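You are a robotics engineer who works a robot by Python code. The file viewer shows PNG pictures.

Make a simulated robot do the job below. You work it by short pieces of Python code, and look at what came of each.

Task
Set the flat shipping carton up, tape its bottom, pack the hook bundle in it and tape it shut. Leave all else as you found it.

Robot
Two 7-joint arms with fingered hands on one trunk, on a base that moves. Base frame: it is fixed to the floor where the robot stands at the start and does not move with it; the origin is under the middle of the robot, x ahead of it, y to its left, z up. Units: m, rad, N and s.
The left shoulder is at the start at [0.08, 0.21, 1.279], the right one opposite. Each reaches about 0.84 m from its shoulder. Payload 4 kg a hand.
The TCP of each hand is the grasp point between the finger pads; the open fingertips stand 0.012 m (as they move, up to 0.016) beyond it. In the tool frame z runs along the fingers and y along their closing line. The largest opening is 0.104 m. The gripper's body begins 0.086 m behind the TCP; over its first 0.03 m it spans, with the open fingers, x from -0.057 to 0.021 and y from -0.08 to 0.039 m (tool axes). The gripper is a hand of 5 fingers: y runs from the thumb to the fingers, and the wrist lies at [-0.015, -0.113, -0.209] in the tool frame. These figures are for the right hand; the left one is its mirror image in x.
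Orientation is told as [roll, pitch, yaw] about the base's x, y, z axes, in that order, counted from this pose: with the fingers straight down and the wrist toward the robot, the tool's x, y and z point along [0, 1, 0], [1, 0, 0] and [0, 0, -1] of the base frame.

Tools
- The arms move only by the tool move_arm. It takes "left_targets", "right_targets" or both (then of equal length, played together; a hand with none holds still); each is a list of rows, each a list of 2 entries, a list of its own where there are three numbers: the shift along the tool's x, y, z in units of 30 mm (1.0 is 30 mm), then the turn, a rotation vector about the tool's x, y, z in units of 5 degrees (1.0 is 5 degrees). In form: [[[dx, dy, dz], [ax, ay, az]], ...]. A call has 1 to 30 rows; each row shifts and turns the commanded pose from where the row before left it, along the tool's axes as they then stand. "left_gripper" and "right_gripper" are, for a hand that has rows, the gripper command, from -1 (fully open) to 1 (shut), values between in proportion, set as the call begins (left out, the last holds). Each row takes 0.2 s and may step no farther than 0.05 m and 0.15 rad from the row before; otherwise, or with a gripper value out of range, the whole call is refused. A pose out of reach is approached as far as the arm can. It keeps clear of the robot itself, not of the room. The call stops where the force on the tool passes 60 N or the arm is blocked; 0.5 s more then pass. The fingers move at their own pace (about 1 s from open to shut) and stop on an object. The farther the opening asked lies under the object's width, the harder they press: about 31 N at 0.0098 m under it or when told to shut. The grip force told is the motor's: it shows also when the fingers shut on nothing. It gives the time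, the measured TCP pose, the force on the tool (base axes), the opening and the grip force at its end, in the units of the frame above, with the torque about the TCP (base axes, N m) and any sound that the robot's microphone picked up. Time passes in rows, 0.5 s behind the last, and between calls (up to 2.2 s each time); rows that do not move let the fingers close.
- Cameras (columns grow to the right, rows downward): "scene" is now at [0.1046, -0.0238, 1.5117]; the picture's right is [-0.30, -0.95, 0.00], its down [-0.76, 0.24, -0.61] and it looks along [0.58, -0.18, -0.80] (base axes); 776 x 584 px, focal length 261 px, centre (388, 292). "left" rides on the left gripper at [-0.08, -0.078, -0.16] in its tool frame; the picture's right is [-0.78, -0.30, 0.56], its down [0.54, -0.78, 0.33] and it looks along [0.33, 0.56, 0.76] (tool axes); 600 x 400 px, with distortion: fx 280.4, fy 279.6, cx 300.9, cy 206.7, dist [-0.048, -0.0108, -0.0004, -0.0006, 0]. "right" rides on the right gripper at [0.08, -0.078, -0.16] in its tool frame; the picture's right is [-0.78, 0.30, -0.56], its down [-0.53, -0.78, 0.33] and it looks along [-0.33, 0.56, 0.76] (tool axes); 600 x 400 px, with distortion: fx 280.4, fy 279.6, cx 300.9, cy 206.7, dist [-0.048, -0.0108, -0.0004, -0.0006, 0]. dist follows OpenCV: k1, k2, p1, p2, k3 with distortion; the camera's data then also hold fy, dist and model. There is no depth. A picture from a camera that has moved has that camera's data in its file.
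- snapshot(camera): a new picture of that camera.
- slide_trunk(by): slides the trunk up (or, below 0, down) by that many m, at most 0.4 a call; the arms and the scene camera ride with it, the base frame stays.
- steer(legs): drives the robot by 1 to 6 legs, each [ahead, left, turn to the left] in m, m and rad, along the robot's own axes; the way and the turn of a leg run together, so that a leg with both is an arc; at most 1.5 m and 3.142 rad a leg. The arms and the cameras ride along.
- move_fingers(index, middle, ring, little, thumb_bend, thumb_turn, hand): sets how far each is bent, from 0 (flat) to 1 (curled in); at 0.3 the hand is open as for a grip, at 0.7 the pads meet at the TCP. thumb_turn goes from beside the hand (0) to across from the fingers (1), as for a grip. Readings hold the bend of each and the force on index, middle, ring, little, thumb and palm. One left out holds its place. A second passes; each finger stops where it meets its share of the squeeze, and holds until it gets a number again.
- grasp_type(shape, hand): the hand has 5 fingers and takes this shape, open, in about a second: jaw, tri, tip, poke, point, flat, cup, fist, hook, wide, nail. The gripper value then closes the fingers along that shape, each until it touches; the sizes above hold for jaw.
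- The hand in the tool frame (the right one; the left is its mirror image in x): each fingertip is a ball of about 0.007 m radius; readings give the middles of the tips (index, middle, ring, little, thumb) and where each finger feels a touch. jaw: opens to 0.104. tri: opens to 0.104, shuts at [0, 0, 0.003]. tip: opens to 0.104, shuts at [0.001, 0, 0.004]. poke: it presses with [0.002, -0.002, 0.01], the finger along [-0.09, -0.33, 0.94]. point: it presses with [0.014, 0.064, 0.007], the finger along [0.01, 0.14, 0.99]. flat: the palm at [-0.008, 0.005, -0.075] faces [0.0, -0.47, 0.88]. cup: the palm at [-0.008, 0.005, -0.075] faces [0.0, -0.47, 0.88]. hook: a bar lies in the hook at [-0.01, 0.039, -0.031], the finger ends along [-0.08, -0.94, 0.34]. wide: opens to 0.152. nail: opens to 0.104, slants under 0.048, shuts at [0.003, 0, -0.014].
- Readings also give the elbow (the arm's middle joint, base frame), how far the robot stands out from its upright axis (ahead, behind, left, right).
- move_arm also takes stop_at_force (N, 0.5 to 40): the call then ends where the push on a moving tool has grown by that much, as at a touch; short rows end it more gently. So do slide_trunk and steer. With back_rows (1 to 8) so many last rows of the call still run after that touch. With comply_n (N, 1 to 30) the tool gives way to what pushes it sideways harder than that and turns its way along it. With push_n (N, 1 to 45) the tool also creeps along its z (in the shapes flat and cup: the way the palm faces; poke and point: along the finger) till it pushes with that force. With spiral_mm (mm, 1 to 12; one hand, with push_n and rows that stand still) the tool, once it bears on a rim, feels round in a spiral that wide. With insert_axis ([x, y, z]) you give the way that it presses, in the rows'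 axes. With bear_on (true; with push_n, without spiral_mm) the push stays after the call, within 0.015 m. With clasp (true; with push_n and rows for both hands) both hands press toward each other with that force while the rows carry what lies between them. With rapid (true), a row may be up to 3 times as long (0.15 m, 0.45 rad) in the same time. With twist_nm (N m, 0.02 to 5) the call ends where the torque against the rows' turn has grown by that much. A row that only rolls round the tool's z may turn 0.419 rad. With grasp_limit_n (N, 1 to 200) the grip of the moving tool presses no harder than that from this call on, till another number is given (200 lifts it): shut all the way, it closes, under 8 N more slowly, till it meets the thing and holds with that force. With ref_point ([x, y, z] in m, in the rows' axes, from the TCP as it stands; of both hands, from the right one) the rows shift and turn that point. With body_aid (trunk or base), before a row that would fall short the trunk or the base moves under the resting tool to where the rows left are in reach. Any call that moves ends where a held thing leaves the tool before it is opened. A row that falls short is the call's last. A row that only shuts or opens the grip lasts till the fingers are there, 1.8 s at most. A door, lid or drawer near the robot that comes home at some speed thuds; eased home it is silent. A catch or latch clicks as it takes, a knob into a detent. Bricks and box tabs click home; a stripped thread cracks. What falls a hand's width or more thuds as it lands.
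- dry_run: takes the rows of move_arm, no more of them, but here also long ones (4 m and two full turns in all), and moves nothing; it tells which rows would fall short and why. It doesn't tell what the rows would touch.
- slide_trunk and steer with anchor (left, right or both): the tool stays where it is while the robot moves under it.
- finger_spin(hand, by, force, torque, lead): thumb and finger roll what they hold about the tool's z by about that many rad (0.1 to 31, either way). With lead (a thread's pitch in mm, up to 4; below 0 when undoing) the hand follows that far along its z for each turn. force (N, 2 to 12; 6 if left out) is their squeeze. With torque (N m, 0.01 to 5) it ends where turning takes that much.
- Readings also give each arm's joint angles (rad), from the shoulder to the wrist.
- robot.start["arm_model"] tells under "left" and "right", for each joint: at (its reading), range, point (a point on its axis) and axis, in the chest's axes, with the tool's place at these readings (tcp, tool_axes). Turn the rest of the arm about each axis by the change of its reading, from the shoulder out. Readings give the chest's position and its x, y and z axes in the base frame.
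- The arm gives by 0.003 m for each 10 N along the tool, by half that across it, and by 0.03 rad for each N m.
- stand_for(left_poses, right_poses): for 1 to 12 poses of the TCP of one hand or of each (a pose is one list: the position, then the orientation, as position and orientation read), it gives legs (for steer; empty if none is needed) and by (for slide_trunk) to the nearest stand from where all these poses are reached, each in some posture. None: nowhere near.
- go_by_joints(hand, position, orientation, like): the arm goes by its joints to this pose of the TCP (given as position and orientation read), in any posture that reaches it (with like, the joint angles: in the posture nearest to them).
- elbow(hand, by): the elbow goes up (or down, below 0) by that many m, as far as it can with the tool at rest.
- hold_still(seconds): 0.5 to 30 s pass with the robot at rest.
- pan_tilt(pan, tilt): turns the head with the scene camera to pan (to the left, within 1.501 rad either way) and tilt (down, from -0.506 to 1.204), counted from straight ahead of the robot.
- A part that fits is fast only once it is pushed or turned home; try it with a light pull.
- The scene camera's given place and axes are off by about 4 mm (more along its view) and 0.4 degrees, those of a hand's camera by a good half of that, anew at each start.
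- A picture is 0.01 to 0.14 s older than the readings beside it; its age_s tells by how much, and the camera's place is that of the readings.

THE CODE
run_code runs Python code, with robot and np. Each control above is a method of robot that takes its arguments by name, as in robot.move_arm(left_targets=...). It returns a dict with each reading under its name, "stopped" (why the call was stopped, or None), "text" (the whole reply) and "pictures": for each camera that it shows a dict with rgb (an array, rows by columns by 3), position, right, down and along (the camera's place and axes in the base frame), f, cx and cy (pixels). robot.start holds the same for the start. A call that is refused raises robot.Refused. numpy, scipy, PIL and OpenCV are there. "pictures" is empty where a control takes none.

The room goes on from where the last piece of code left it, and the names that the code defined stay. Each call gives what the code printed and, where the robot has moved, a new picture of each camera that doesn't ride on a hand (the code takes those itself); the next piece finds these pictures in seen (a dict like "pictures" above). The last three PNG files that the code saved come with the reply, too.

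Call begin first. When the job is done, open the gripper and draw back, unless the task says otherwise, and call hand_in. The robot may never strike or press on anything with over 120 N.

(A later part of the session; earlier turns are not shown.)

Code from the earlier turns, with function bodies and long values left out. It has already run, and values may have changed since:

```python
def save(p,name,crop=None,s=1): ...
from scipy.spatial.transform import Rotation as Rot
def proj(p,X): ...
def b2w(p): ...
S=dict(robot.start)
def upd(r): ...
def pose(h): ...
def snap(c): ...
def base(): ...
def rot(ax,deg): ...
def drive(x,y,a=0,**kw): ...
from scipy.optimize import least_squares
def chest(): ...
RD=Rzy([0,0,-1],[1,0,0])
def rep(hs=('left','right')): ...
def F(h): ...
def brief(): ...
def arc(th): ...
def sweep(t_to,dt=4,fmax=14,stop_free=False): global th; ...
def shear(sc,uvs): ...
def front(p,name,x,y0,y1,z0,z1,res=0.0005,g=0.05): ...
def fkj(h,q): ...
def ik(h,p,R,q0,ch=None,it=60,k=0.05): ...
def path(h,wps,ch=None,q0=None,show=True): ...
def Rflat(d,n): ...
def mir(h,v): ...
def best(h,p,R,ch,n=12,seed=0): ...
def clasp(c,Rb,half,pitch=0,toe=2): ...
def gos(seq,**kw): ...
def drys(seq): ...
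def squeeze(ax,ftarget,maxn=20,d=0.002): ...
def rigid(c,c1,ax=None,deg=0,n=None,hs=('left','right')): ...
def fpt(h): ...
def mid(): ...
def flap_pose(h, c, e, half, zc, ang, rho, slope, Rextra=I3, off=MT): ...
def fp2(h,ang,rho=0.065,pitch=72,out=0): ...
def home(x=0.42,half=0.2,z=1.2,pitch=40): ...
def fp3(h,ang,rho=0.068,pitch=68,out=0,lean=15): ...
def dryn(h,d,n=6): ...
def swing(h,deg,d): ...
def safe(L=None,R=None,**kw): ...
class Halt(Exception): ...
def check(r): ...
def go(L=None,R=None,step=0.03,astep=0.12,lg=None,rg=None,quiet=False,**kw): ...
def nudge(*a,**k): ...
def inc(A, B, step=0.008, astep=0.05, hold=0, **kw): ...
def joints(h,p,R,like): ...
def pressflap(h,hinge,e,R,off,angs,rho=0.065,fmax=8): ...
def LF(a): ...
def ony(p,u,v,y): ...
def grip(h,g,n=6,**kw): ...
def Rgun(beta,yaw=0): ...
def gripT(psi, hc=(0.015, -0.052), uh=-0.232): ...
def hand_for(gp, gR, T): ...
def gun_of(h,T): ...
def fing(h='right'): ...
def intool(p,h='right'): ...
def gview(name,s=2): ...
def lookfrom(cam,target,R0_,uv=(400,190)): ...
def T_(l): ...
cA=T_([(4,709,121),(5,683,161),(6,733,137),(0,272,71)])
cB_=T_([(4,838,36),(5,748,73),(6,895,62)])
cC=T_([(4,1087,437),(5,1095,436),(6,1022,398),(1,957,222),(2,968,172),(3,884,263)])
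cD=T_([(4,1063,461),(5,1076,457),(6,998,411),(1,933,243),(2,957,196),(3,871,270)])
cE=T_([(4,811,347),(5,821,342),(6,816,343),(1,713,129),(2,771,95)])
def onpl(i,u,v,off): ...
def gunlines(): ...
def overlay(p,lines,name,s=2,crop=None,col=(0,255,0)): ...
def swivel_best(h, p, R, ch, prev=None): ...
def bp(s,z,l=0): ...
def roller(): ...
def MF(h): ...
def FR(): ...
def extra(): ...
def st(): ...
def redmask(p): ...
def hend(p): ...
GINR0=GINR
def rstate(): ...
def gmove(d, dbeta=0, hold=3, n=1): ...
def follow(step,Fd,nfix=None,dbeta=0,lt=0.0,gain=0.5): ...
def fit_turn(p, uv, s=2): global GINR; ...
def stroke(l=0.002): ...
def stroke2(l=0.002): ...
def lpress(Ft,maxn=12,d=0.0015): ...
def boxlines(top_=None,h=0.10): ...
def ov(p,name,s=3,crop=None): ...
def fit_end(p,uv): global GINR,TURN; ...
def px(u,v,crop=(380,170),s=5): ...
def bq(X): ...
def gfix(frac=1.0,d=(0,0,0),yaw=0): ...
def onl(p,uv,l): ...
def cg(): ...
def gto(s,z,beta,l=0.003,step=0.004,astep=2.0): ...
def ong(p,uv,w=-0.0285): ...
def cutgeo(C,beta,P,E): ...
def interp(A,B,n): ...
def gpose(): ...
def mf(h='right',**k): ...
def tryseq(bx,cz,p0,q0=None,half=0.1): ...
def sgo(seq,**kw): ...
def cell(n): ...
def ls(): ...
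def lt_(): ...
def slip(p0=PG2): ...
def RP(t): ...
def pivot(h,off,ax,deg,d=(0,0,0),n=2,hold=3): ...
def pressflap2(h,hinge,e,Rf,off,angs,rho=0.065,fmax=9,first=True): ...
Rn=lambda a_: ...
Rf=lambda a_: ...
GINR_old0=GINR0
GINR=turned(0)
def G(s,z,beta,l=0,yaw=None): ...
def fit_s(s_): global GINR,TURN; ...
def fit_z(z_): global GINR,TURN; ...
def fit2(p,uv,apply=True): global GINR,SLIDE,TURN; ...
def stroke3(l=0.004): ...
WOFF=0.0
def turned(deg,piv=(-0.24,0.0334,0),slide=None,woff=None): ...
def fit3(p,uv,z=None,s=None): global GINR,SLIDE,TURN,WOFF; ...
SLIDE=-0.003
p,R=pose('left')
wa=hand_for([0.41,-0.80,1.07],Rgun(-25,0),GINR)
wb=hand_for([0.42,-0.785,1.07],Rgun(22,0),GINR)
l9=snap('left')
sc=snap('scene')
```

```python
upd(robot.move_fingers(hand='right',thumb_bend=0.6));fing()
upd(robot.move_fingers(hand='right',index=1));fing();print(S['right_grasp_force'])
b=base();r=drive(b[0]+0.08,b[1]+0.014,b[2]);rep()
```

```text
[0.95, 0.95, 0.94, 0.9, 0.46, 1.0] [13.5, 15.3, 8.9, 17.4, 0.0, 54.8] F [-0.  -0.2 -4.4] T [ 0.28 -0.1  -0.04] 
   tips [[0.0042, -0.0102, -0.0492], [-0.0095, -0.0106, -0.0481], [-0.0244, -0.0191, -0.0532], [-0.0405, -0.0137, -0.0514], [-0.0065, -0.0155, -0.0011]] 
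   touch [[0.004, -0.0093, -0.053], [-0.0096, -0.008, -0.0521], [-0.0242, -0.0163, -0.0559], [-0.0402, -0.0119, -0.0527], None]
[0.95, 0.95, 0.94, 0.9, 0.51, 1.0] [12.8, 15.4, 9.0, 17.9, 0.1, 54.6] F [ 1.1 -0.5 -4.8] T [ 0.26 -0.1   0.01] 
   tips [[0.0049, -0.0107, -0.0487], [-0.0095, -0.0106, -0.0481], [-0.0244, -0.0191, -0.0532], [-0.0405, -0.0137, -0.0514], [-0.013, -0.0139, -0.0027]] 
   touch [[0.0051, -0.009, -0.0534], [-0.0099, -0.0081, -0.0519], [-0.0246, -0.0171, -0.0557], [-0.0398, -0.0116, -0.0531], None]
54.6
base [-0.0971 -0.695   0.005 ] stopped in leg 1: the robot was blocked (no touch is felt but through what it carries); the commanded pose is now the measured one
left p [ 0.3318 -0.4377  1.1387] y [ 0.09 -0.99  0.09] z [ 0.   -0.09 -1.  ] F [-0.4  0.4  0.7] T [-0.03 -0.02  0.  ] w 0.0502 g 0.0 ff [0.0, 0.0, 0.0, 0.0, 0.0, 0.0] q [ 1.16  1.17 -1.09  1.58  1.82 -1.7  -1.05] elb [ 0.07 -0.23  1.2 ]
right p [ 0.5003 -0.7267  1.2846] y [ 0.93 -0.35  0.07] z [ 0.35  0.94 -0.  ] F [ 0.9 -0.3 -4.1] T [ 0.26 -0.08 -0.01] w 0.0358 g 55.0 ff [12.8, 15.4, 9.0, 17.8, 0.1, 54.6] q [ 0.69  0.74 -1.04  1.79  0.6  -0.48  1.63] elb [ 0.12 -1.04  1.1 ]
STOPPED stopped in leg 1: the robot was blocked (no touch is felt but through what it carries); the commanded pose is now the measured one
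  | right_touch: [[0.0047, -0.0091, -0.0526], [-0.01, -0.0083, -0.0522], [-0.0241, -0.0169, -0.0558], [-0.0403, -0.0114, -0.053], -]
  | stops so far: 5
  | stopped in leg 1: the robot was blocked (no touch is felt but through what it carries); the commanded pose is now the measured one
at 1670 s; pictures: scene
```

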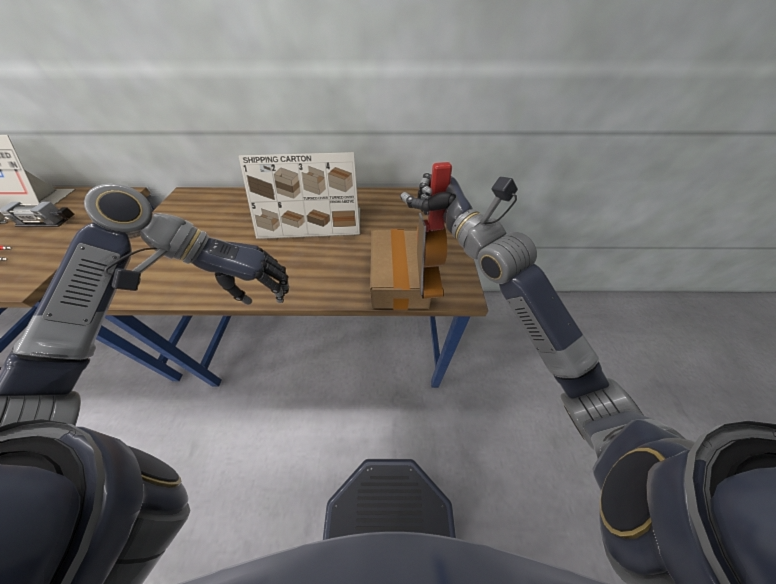

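```python
print(TURN,SLIDE,WOFF)
for nm,pt in(('wrist',[-0.015,-0.113,-0.209]),('flange',[-0.015,-0.065,-0.125]),('palm',[-0.008,0.005,-0.075]),('heel',[-0.055,-0.04,-0.1])):
    print(nm,(GINR[1].T@(np.array(pt)-GINR[0])).round(3))
upd(robot.pan_tilt(pan=-0.15,tilt=0.6))
sc=snap('scene');gp_,gR_=gun_of('right',GINR);c=proj(sc,gp_+gR_@[-0.15,0.03,0])[0]
crop=(int(c[0]-70),int(c[1]-80),int(c[0]+70),int(c[1]+90));save(sc,'a.png',crop,7)
upd(robot.pan_tilt(pan=0,tilt=0.9))
rr=snap('right');save(rr,'b.png',s=2);print(hend(rr))
```

```text
-4.500000000000037 -0.005139236365387665 0.006176036302831719
wrist [-0.199 -0.11   0.092]
flange [-0.21  -0.037  0.03 ]
palm [-0.23   0.044  0.007]
heel [-0.176  0.002  0.016]
[np.float64(-308.4), np.float64(-16.7), np.float64(99.0)]
at 1672 s; pictures: scene, a.png, b.png
```

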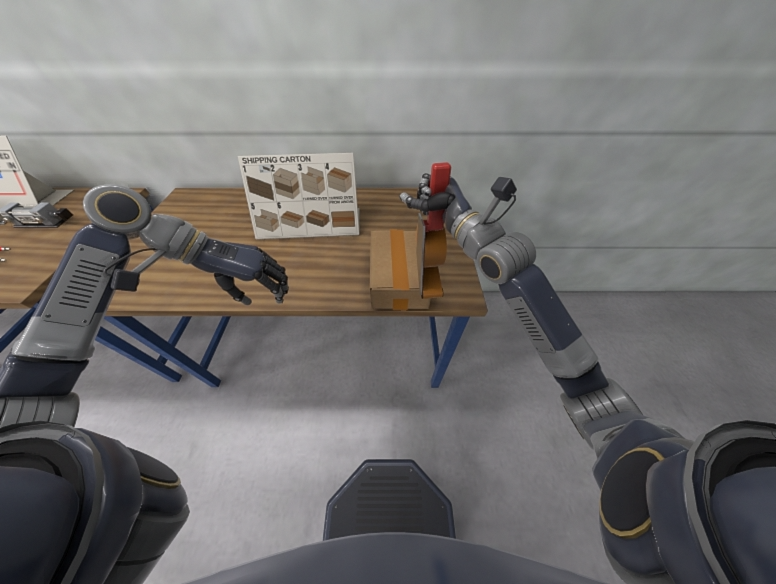

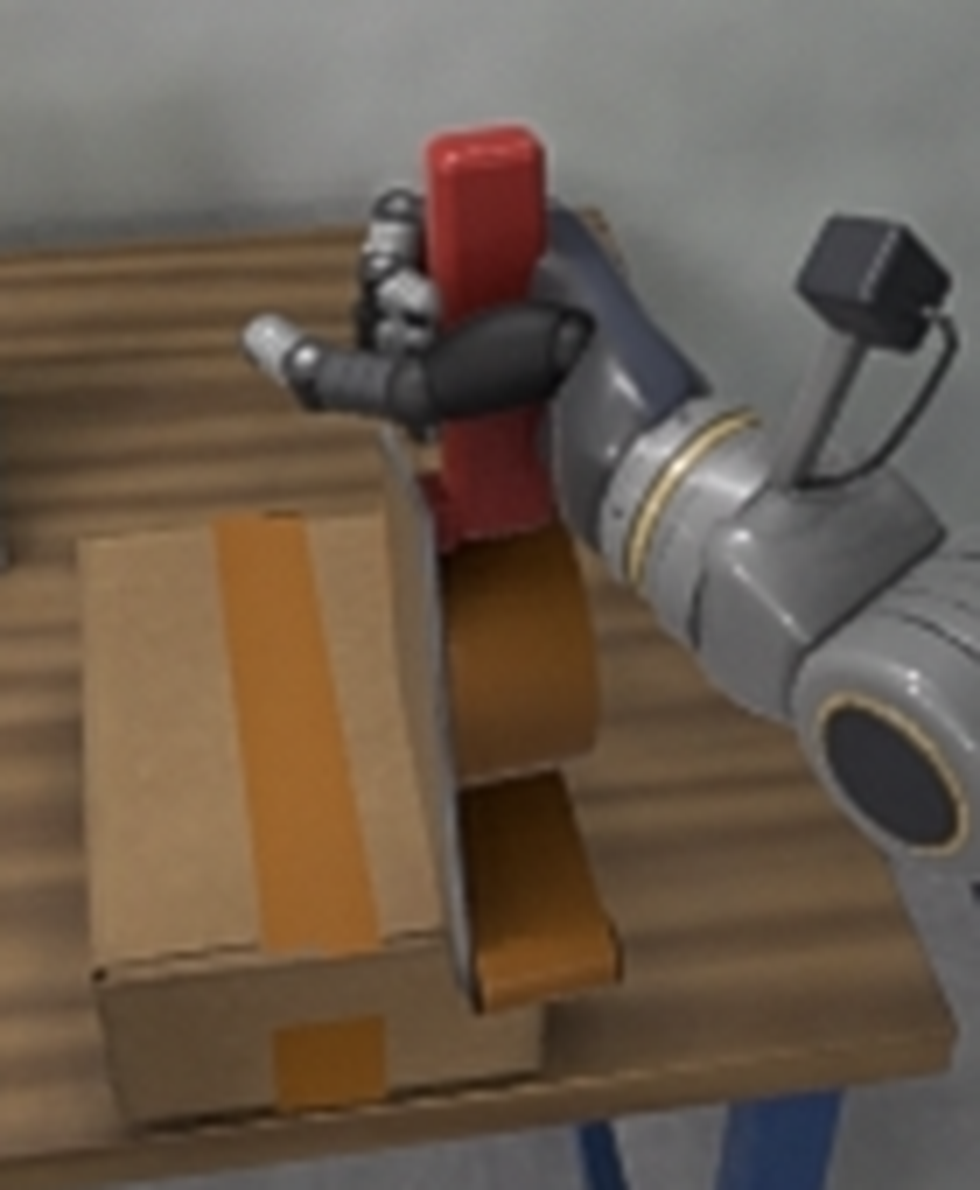

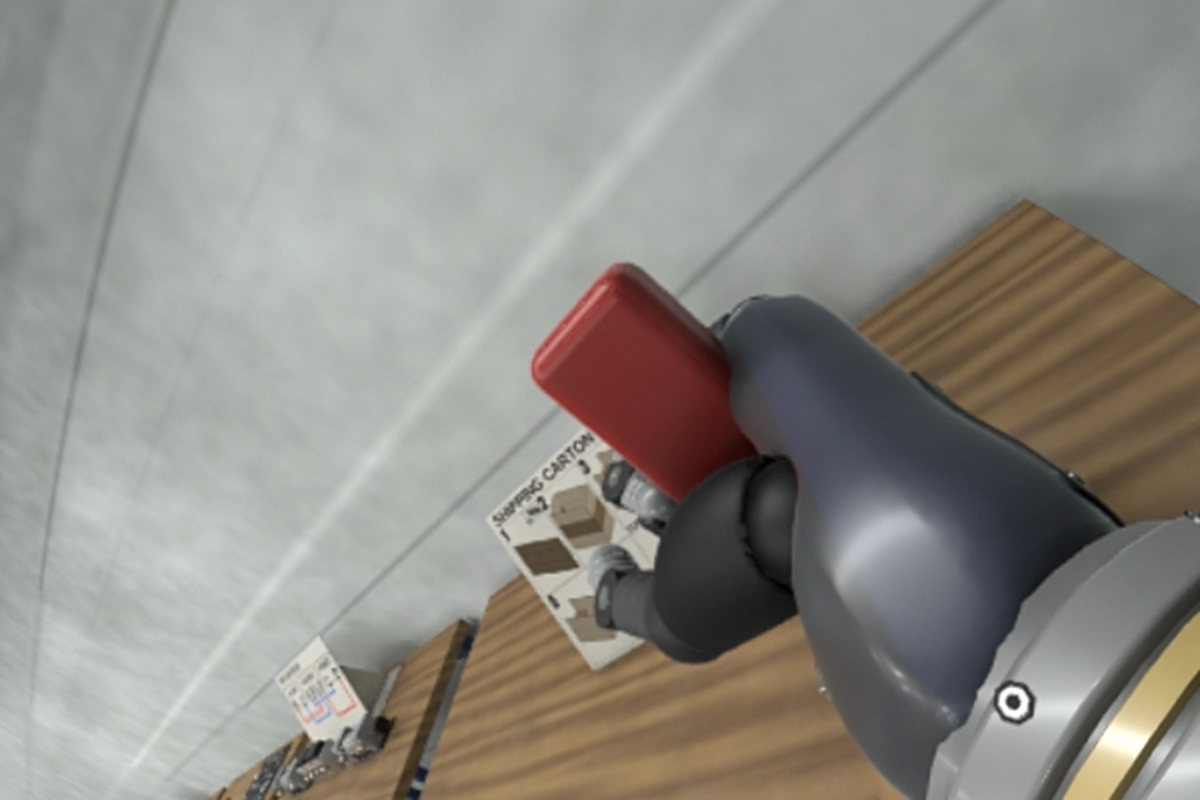

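```python
safe(R=[hand_for([0.53,-0.75,1.02],Rgun(0,0),GINR)],step=0.02,quiet=True)
mf(little=0.88);mf(little=1.0)
mf(middle=0.92);mf(middle=1.0)
mf(index=0.92);mf(index=1.0)
fing();print(S['right_grasp_force'])
```

```text
[0.95, 0.95, 0.94, 0.88, 0.59, 1.0] [13.5, 15.9, 10.5, 0.0, 0.0, 39.3] [-0.4 -0.  -3.5] None ['stops so far: 5']
[0.95, 0.95, 0.94, 0.92, 0.6, 1.0] [12.4, 15.7, 11.4, 20.0, 0.0, 54.7] [-0.2 -0.6 -4.3] None ['stops so far: 5']
[0.95, 0.92, 0.94, 0.92, 0.59, 1.0] [14.4, 0.0, 12.9, 21.0, 0.0, 42.7] [-0.2  0.1 -4.8] None ['stops so far: 5']
[0.95, 0.96, 0.94, 0.92, 0.59, 1.0] [13.0, 14.7, 12.2, 21.4, 0.1, 55.7] [ 0.1 -0.5 -4.1] None ['stops so far: 5']
[0.92, 0.96, 0.94, 0.92, 0.59, 1.0] [0.2, 15.6, 13.0, 21.7, 0.0, 45.3] [ 0.9 -0.1 -4. ] None ['stops so far: 5']
[0.95, 0.96, 0.94, 0.92, 0.59, 1.0] [10.1, 14.9, 12.3, 21.7, 0.0, 52.8] [-0.1  0.3 -4.6] None ['stops so far: 5']
[0.95, 0.96, 0.94, 0.92, 0.59, 1.0] [10.1, 14.9, 12.3, 21.7, 0.0, 52.8] F [-0.1  0.3 -4.6] T [ 0.24 -0.04  0.  ] 
   tips [[0.0045, -0.012, -0.0499], [-0.0082, -0.013, -0.0496], [-0.0241, -0.0195, -0.0538], [-0.0343, -0.0172, -0.0523], [-0.0224, -0.0116, -0.005]] 
   touch [[0.0042, -0.0096, -0.0542], [-0.0095, -0.0112, -0.0529], [-0.0255, -0.0176, -0.0556], [-0.034, -0.0162, -0.0553], None]
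55.9
at 1679 s; pictures: scene
```

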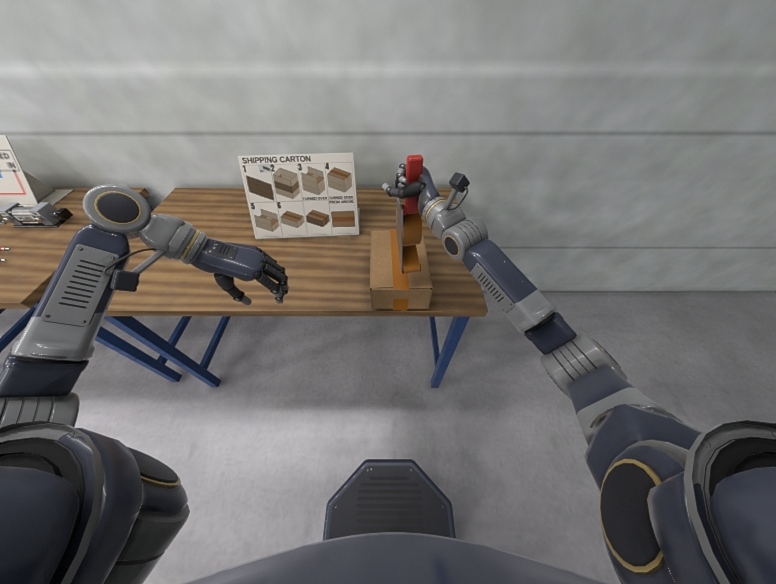

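```python
safe(R=[hand_for([0.45,-0.78,1.05],Rgun(8,0),GINR)],step=0.02,quiet=True)
mf(little=0.89)
b=base();r=drive(b[0]+0.08,b[1]+0.014,b[2]);rep('right')
```

```text
[0.95, 0.96, 0.94, 0.88, 0.59, 1.0] [11.5, 16.4, 12.3, 0.0, 0.0, 37.3] [-0.5 -0.8 -3.4] None ['stops so far: 5']
base [-0.0147 -0.685   0.004 ] None
right p [ 0.6317 -0.6994  1.2783] y [ 0.94 -0.35  0.04] z [ 0.35  0.94 -0.  ] F [ 0.1  0.1 -3.3] T [ 0.24 -0.07 -0.01] w 0.0374 g 38.8 ff [11.5, 16.5, 12.5, 0.0, 0.1, 37.4] q [ 0.57  0.84 -1.    1.6   0.65 -0.41  1.64] elb [ 0.24 -1.02  1.12]
  | right_touch: [[0.0043, -0.0102, -0.0529], [-0.0085, -0.0105, -0.0533], [-0.0249, -0.0164, -0.054], -, -]
  | stops so far: 5
at 1683 s; pictures: scene
```

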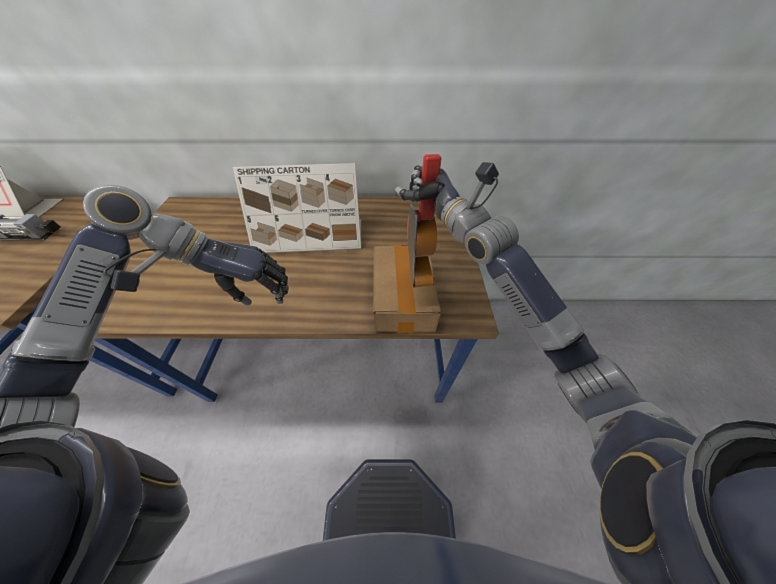

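```python
drive(0.225,-0.64,0.004)
mf(little=1.0);mf(thumb_bend=1.0);upd(robot.hold_still(seconds=1.5));fing()
safe(R=[G(0.05,1.03,10,0.004)['right']],step=0.02,quiet=True)
GV2=[]
def gview2(name,cam='left',s=2):
    p=snap(cam);q=intool(p);GV2.append(q)
    gp,gR=gun_of('right',GINR);overlay(p,[gp+l@gR.T for l in gunlines()[:5]],name,s);print(len(GV2)-1,(proj(p,gp)*s).round())
    return p
safe(L=(bp(0.12,1.10,0.17),rot('x',-18)@rot('z',-85)@RD),step=0.02,quiet=True)
l9=gview2('a.png',s=3)
sc=snap('scene');GV2.append(intool(sc));gp_,gR_=gun_of('right',GINR);overlay(sc,[gp_+l@gR_.T for l in gunlines()[:5]],'b.png',7,(380,170,480,330))
```

```text
base [ 0.2258 -0.6344  0.004 ] None
[0.95, 0.96, 0.94, 0.92, 0.59, 1.0] [10.8, 15.0, 12.8, 15.9, 0.1, 47.2] [ 0.5 -0.5 -4.2] None ['stops so far: 5']
[0.95, 0.95, 0.94, 0.92, 0.81, 1.0] [11.1, 37.3, 13.0, 17.7, 4.9, 59.4] [ 0.1  0.3 -3.5] None ['stops so far: 5']
[0.95, 0.95, 0.94, 0.92, 0.81, 1.0] [11.0, 39.0, 12.9, 17.3, 5.2, 60.4] F [ 0.3 -1.  -3.6] T [ 0.24 -0.1   0.01] 
   tips [[0.0045, -0.012, -0.0499], [-0.0089, -0.0105, -0.0499], [-0.0231, -0.019, -0.0527], [-0.0337, -0.0176, -0.0536], [-0.0099, 0.0088, -0.0162]] 
   touch [[0.004, -0.0098, -0.0531], [-0.0096, -0.0109, -0.051], [-0.0246, -0.0184, -0.0544], [-0.0328, -0.0181, -0.0554], [-0.0058, -0.0191, -0.0549]]
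0 [[1130.  445.]]
at 1693 s; pictures: scene, a.png, b.png
```

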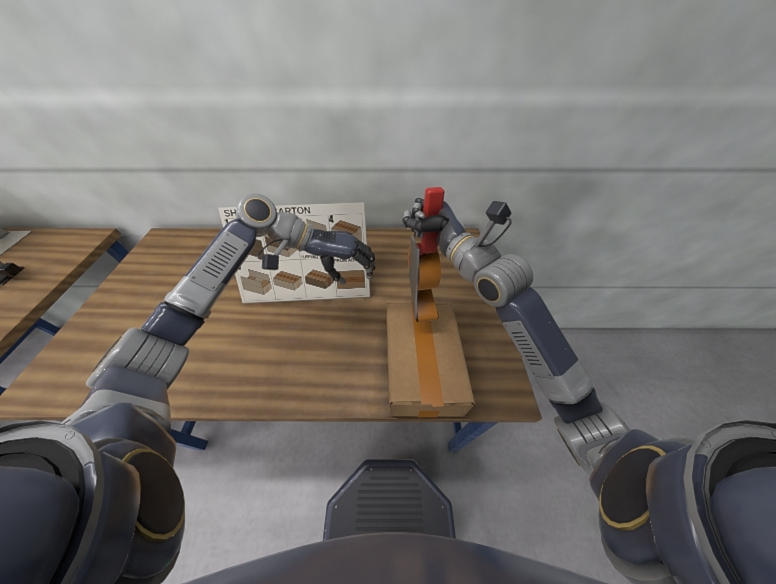

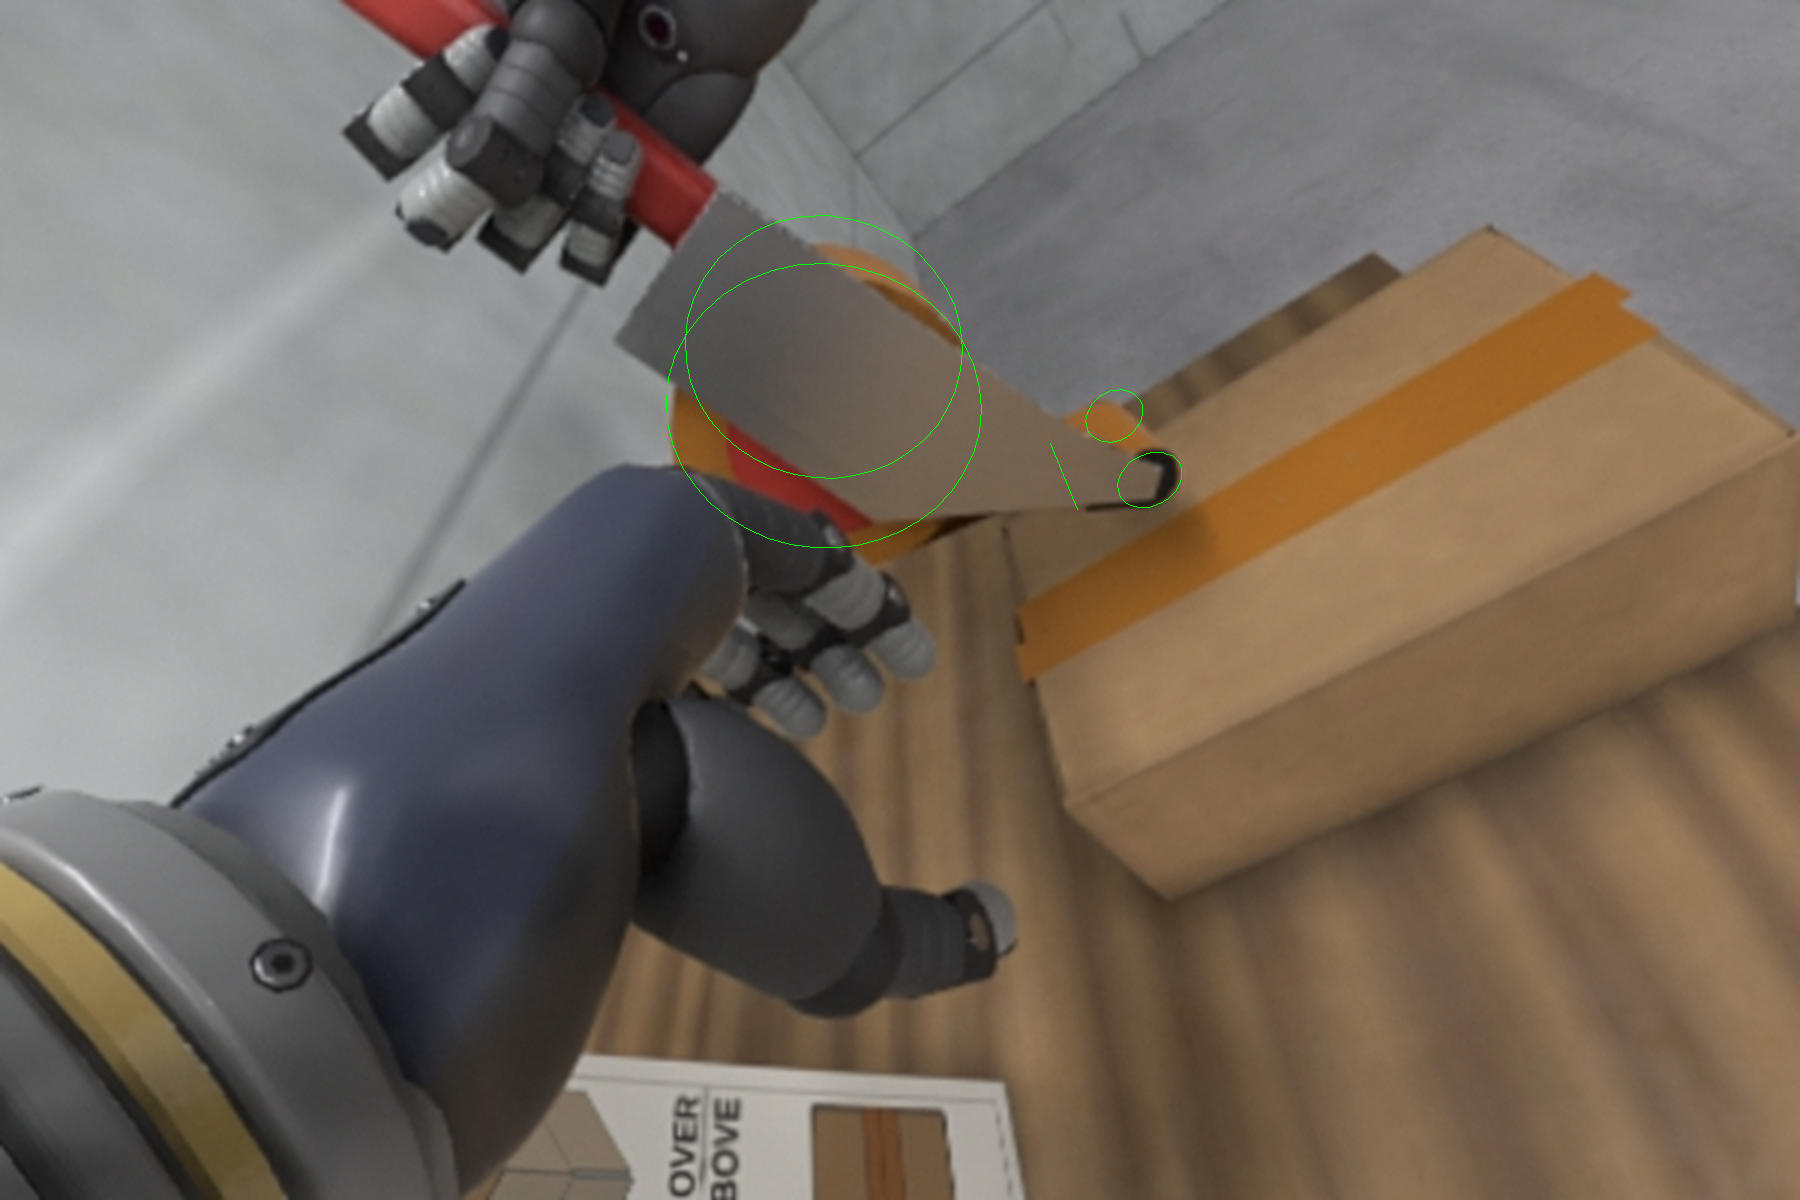

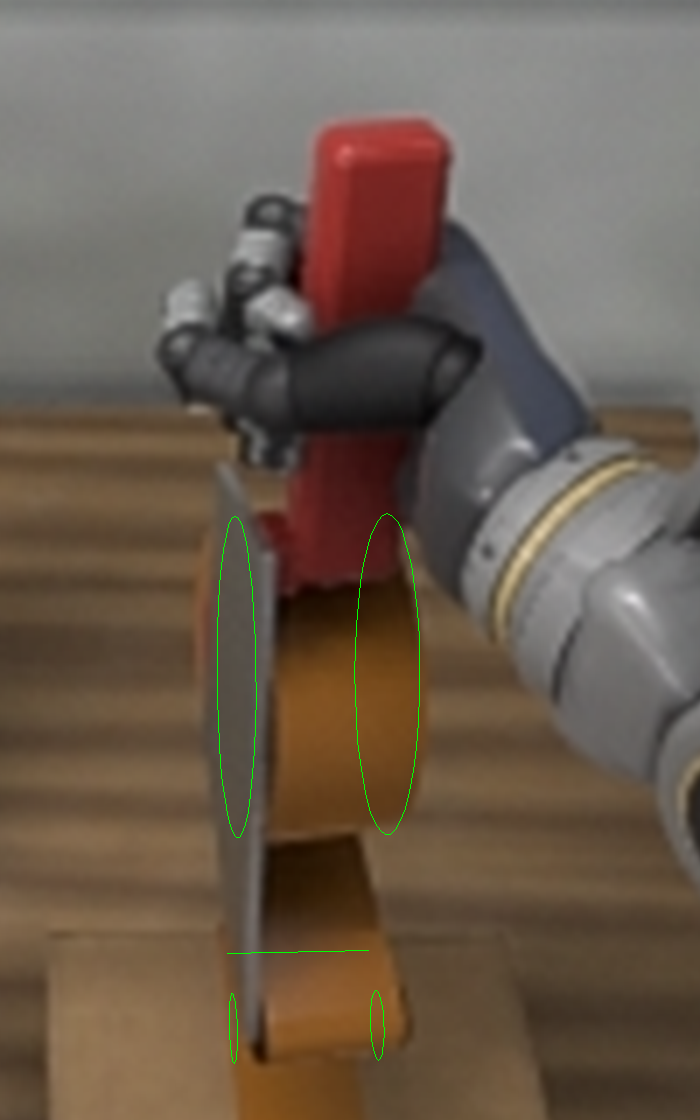

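```python
PL={k:GINR_old0[1].T@(c[0]-GINR_old0[0]) for k,c in zip('ABCDE',(cA,cB_,cC,cD,cE))}
for k in PL: print(k,PL[k].round(4))
save(l9,'a.png',s=3)
R0_=rot('x',-18)@rot('z',-85)@RD
tg=bp(0.09,1.11,0.03)
w=lookfrom(bp(0.0,1.13,0.27),tg,rot('z',-62)@rot('y',-30)@RD,(420,160));print(bq(w[0]))
if safe(L=w,quiet=True,step=0.02):
    p=snap('left');GV2.append(intool(p));save(p,'b.png',s=3)
w=lookfrom(bp(-0.14,1.16,0.19),tg,rot('z',-62)@rot('y',-30)@RD,(420,160));print(bq(w[0]))
if safe(L=w,quiet=True,step=0.02):
    p=snap('left');GV2.append(intool(p));save(p,'c.png',s=3)
print(len(GV2))
for i,g in enumerate(GV2):
    print(i,{k:(proj(g,GINR[0]+GINR[1]@PL[k])[0]*3).round().tolist() for k in PL})
```

```text
A [-0.1767  0.0742 -0.0283]
B [-0.1774  0.0195 -0.0287]
C [-0.0017 -0.006  -0.0288]
D [ 0.006   0.0034 -0.0282]
E [-0.0737  0.0742 -0.0289]
[0.1463 0.1449 1.098 ]
[0.0522 0.1719 1.1312]
4
0 {'A': [615.0, 319.0], 'B': [719.0, 173.0], 'C': [1162.0, 471.0], 'D': [1153.0, 499.0], 'E': [867.0, 504.0]}
1 {'A': [1239.0, 708.0], 'B': [1247.0, 748.0], 'C': [1235.0, 953.0], 'D': [1234.0, 951.0], 'E': [1230.0, 821.0]}
2 {'A': [952.0, 364.0], 'B': [1050.0, 224.0], 'C': [1578.0, 650.0], 'D': [1562.0, 691.0], 'E': [1159.0, 602.0]}
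3 {'A': [1012.0, 384.0], 'B': [1034.0, 293.0], 'C': [1546.0, 642.0], 'D': [1544.0, 668.0], 'E': [1221.0, 562.0]}
at 1697 s; pictures: scene, a.png, b.png, c.png
```

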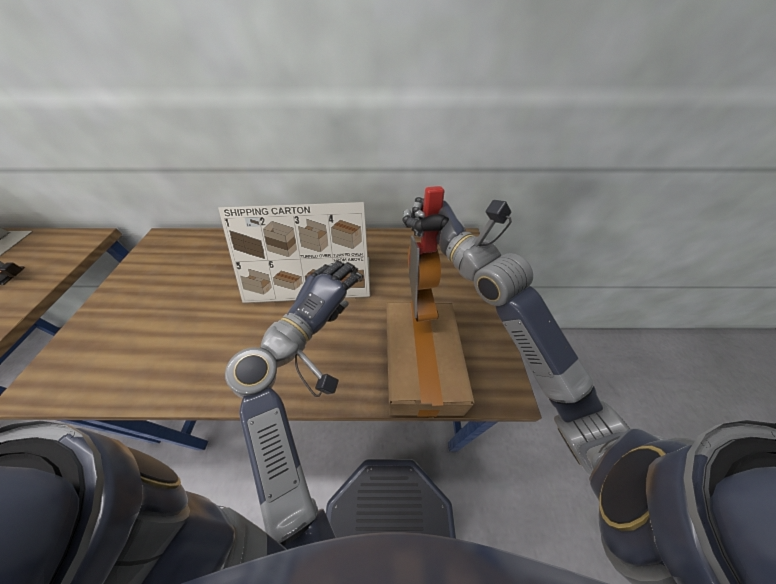

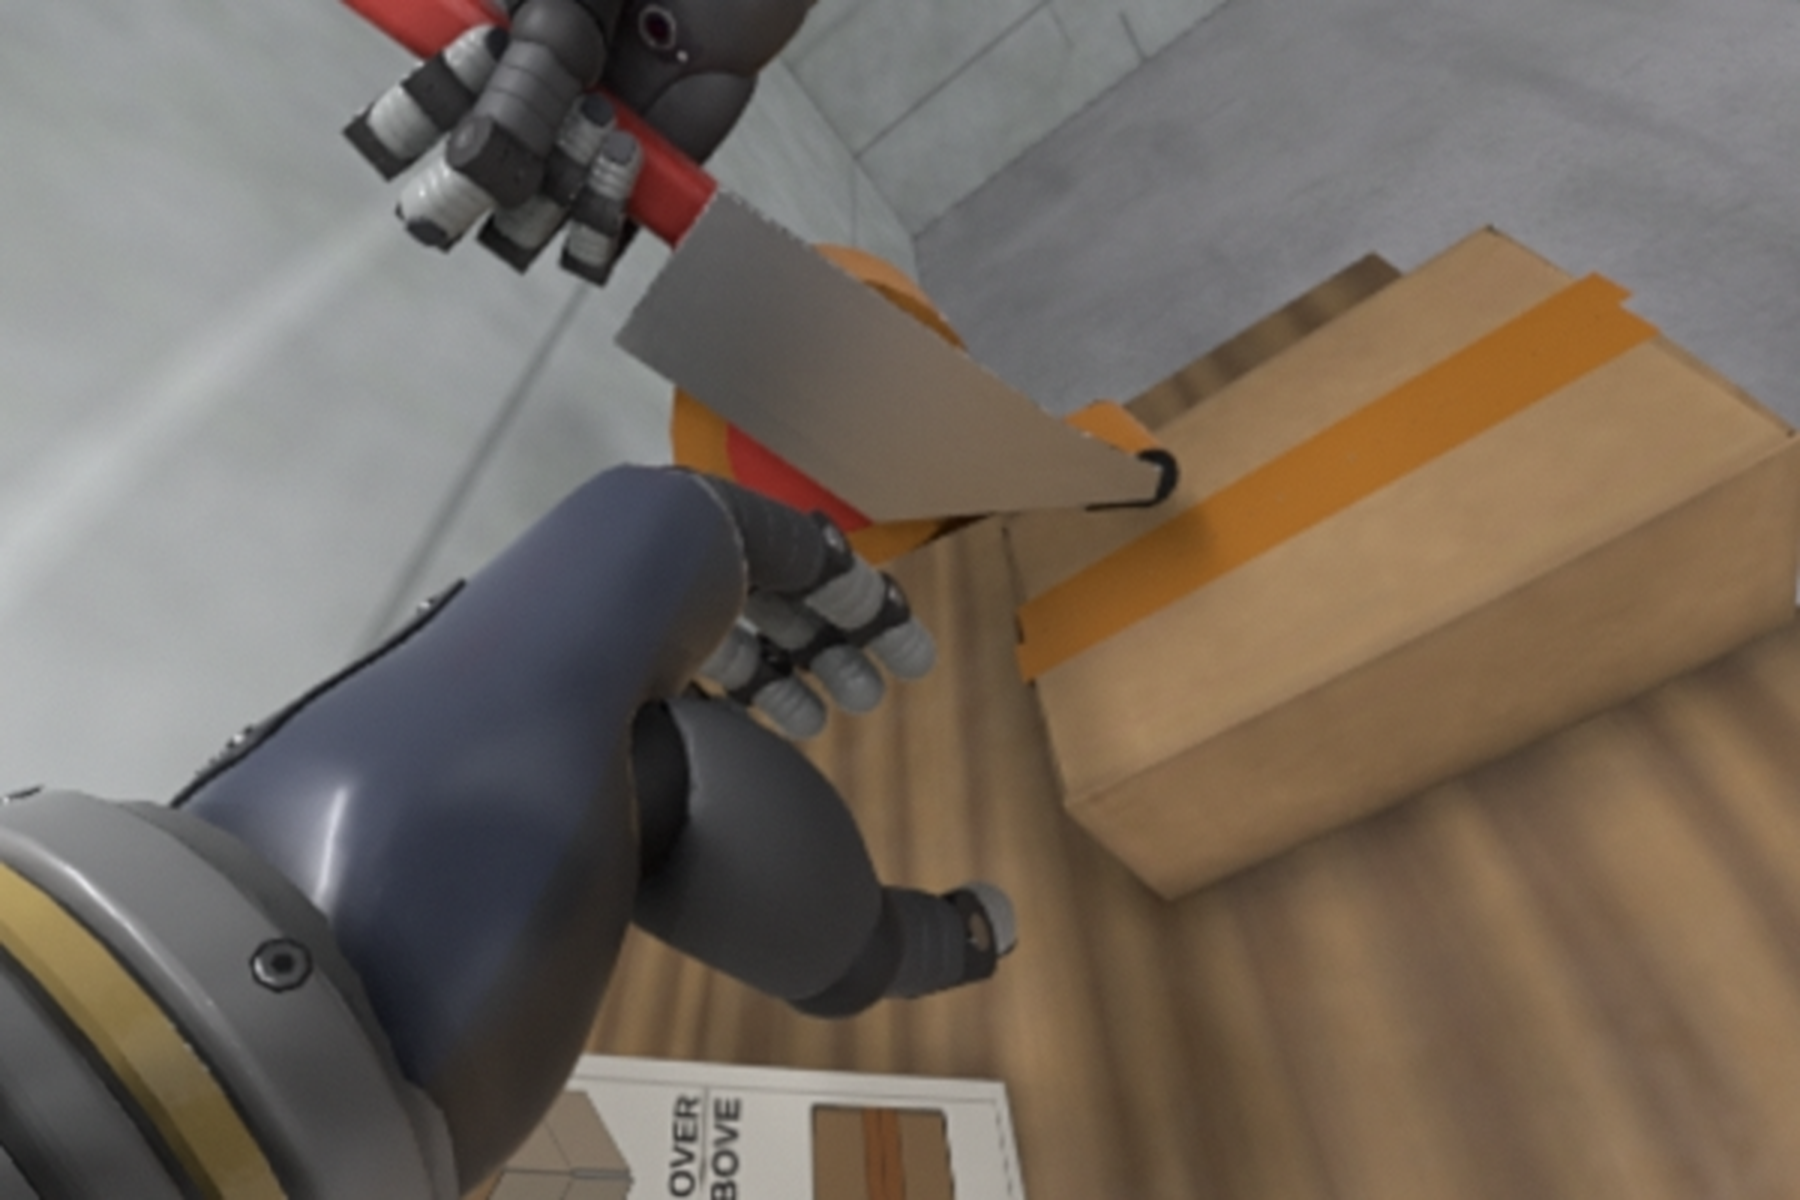

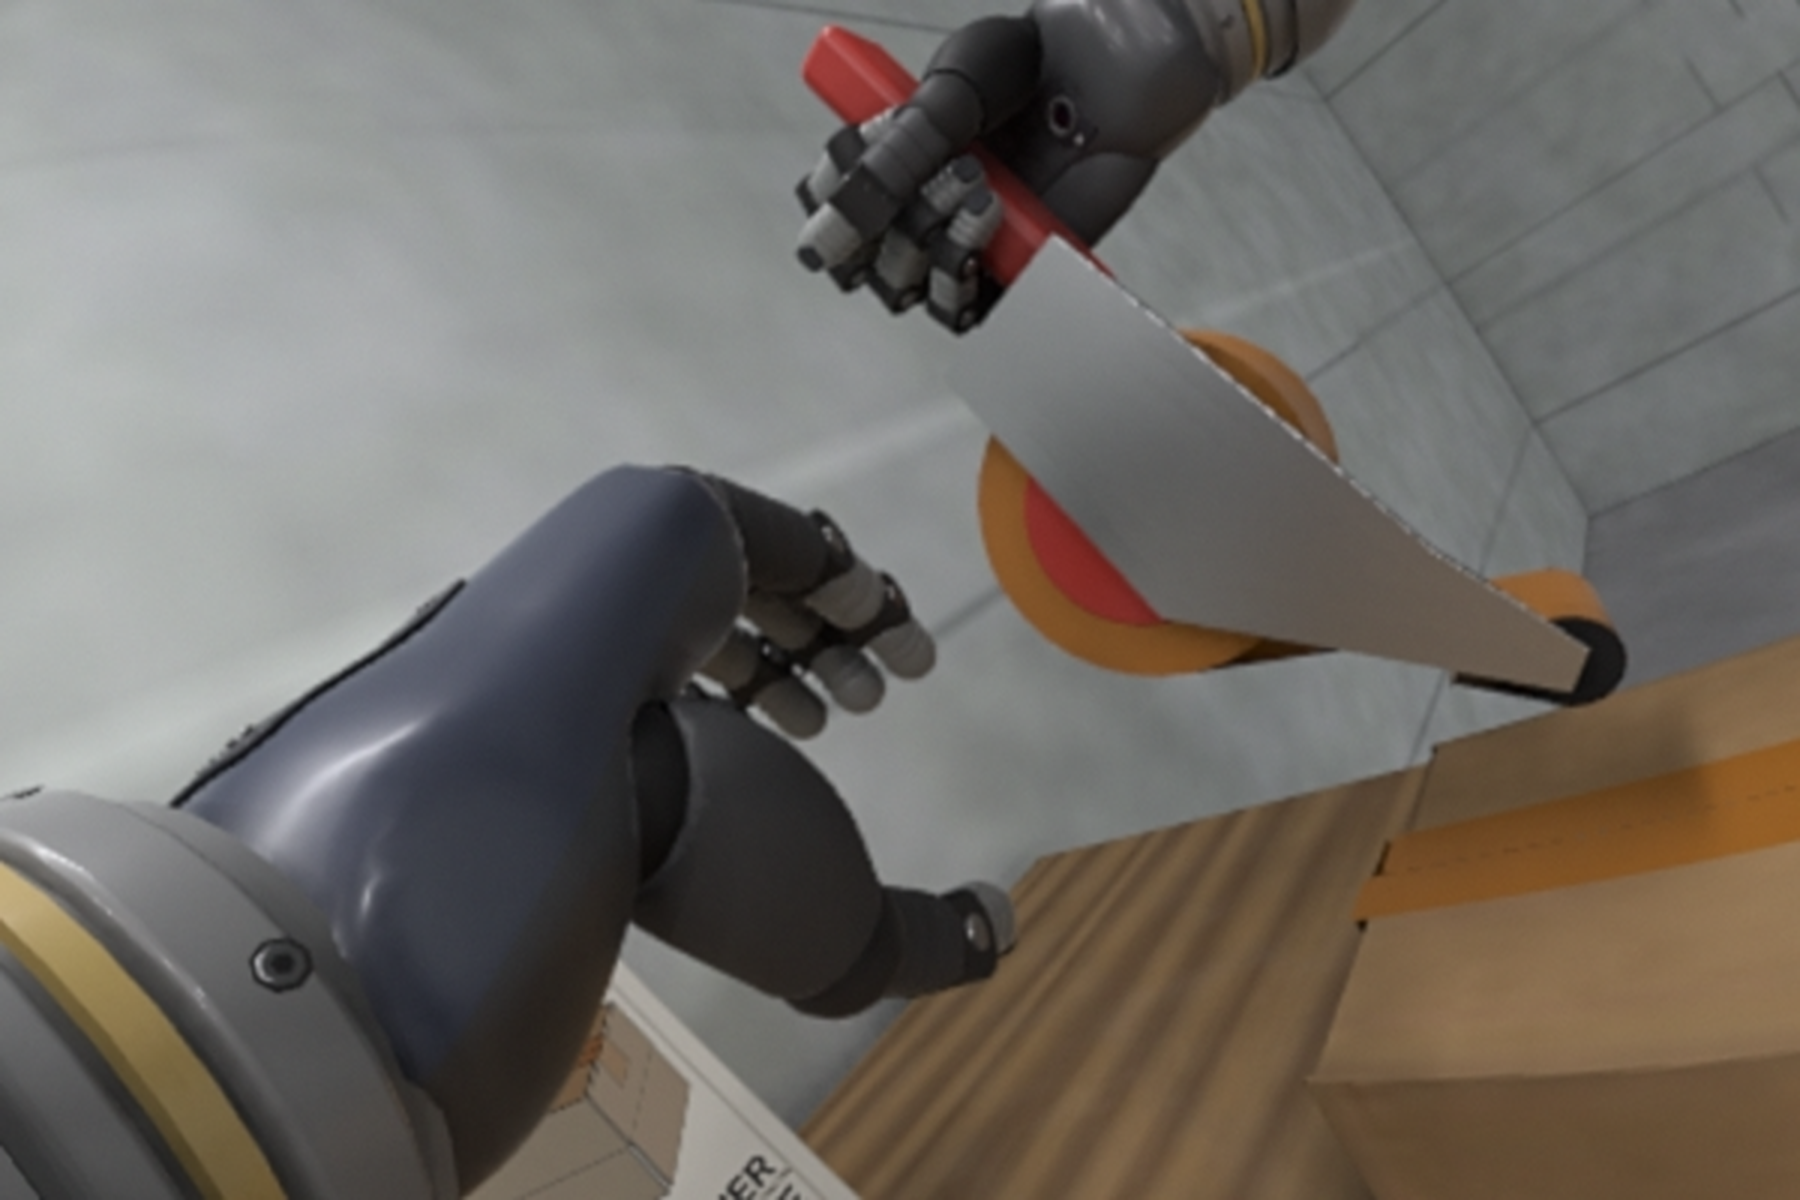

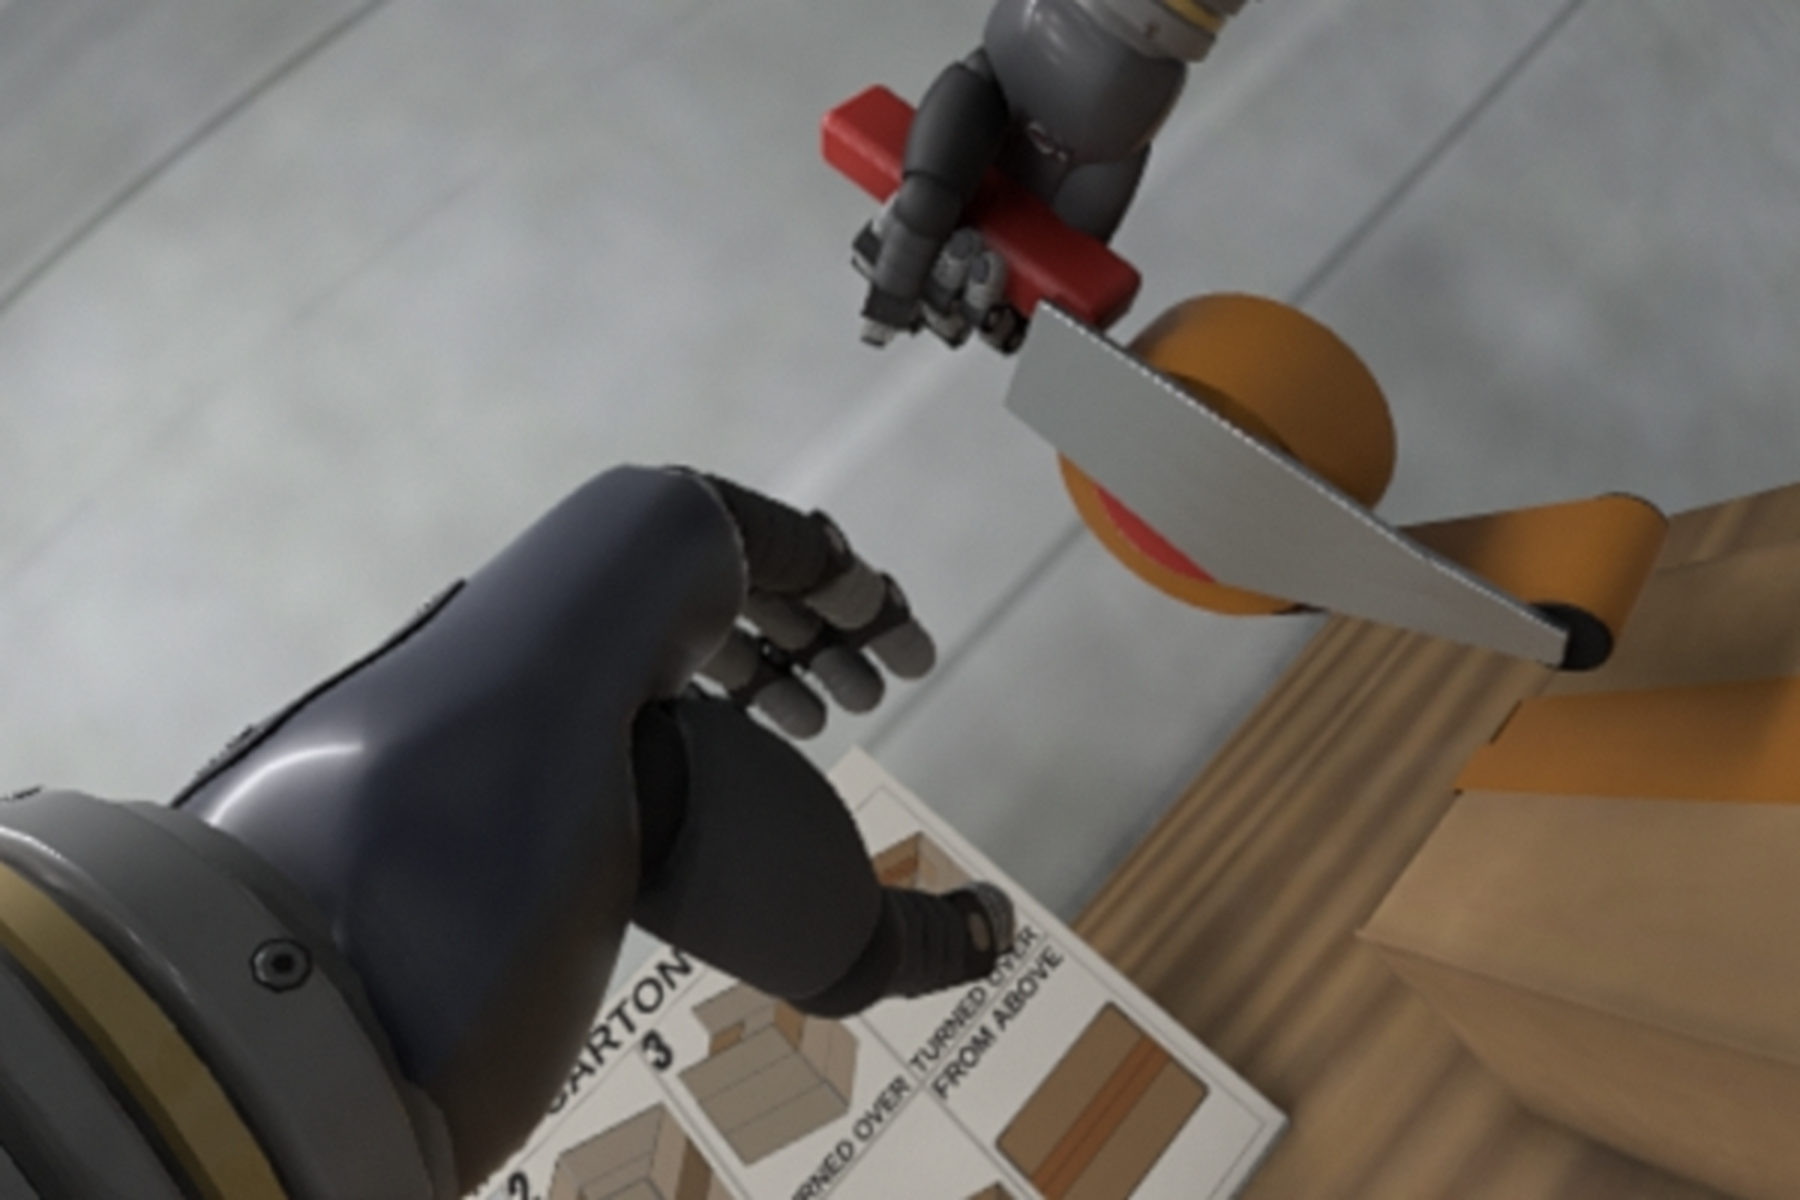

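```python
obs={0:dict(A=(614,341),B=(720,190),C=(1161,467),D=(1153,499),E=(872,523)),2:dict(A=(944,378),B=(1053,234),C=(1590,650),D=(1573,692),E=(1166,619)),3:dict(A=(1003,403),B=(1041,302),C=(1565,637),D=(1561,665),E=(1219,582))}
def fit6(obs,views,T0,s=3):
    def T(x): return (T0[0]+T0[1]@x[:3],T0[1]@Rot.from_rotvec(x[3:]).as_matrix())
    def res(x):
        p,R=T(x);return np.concatenate([proj(views[i],p+R@PL[k])[0]-np.array(uv)/s for i in obs for k,uv in obs[i].items()])
    sol=least_squares(res,np.zeros(6));print('shift',sol.x[:3].round(4),'rot',np.degrees(sol.x[3:]).round(1),'rms',np.sqrt((sol.fun**2).mean()).round(2));return T(sol.x)
Tn=fit6(obs,GV2,GINR)
TURN=-4.5
def setG(Tn,turn):
    global GINR0,GINR,SLIDE,WOFF,TURN
    SLIDE=WOFF=0.0;GINR0=Tn;GINR0=turned(-turn);TURN=turn;GINR=turned(turn)
setG(Tn,-5.0);print(roller())
print('tcp in gun',-GINR[1].T@GINR[0])
gp_,gR_=gun_of('right',GINR);sc=snap('scene');overlay(sc,[gp_+l@gR_.T for l in gunlines()[:5]],'b.png',7,(380,170,480,330))
rep('left')
```

```text
shift [0.0024 0.0033 0.0037] rot [-7.8 -0.4 -0.9] rms 0.82
s 0.0537 l -0.0002 z 1.0277 beta 10.8 wtilt -1.3 wyaw 7.7
tcp in gun [-0.2443  0.0652 -0.0589]
left p [ 0.6793 -0.5549  1.1309] y [ 0.49 -0.43  0.76] z [ 0.72 -0.29 -0.63] F [ 0.1 -0.6 -0.8] T [-0.01  0.02 -0.03] w 0.0502 g 0.1 ff [0.0, 0.0, 0.0, 0.1, 0.0, 0.0] q [ 1.15 -0.48 -0.9   2.22  0.91 -1.01 -1.33] elb [ 0.23 -0.56  1.07]
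  | right_touch: [[0.0038, -0.0099, -0.0527], [-0.0089, -0.0114, -0.0501], [-0.0248, -0.018, -0.0556], [-0.0334, -0.0183, -0.0548], [-0.0054, -0.0188, -0.0552]]
  | stops so far: 5
at 1697 s; pictures: b.png
```

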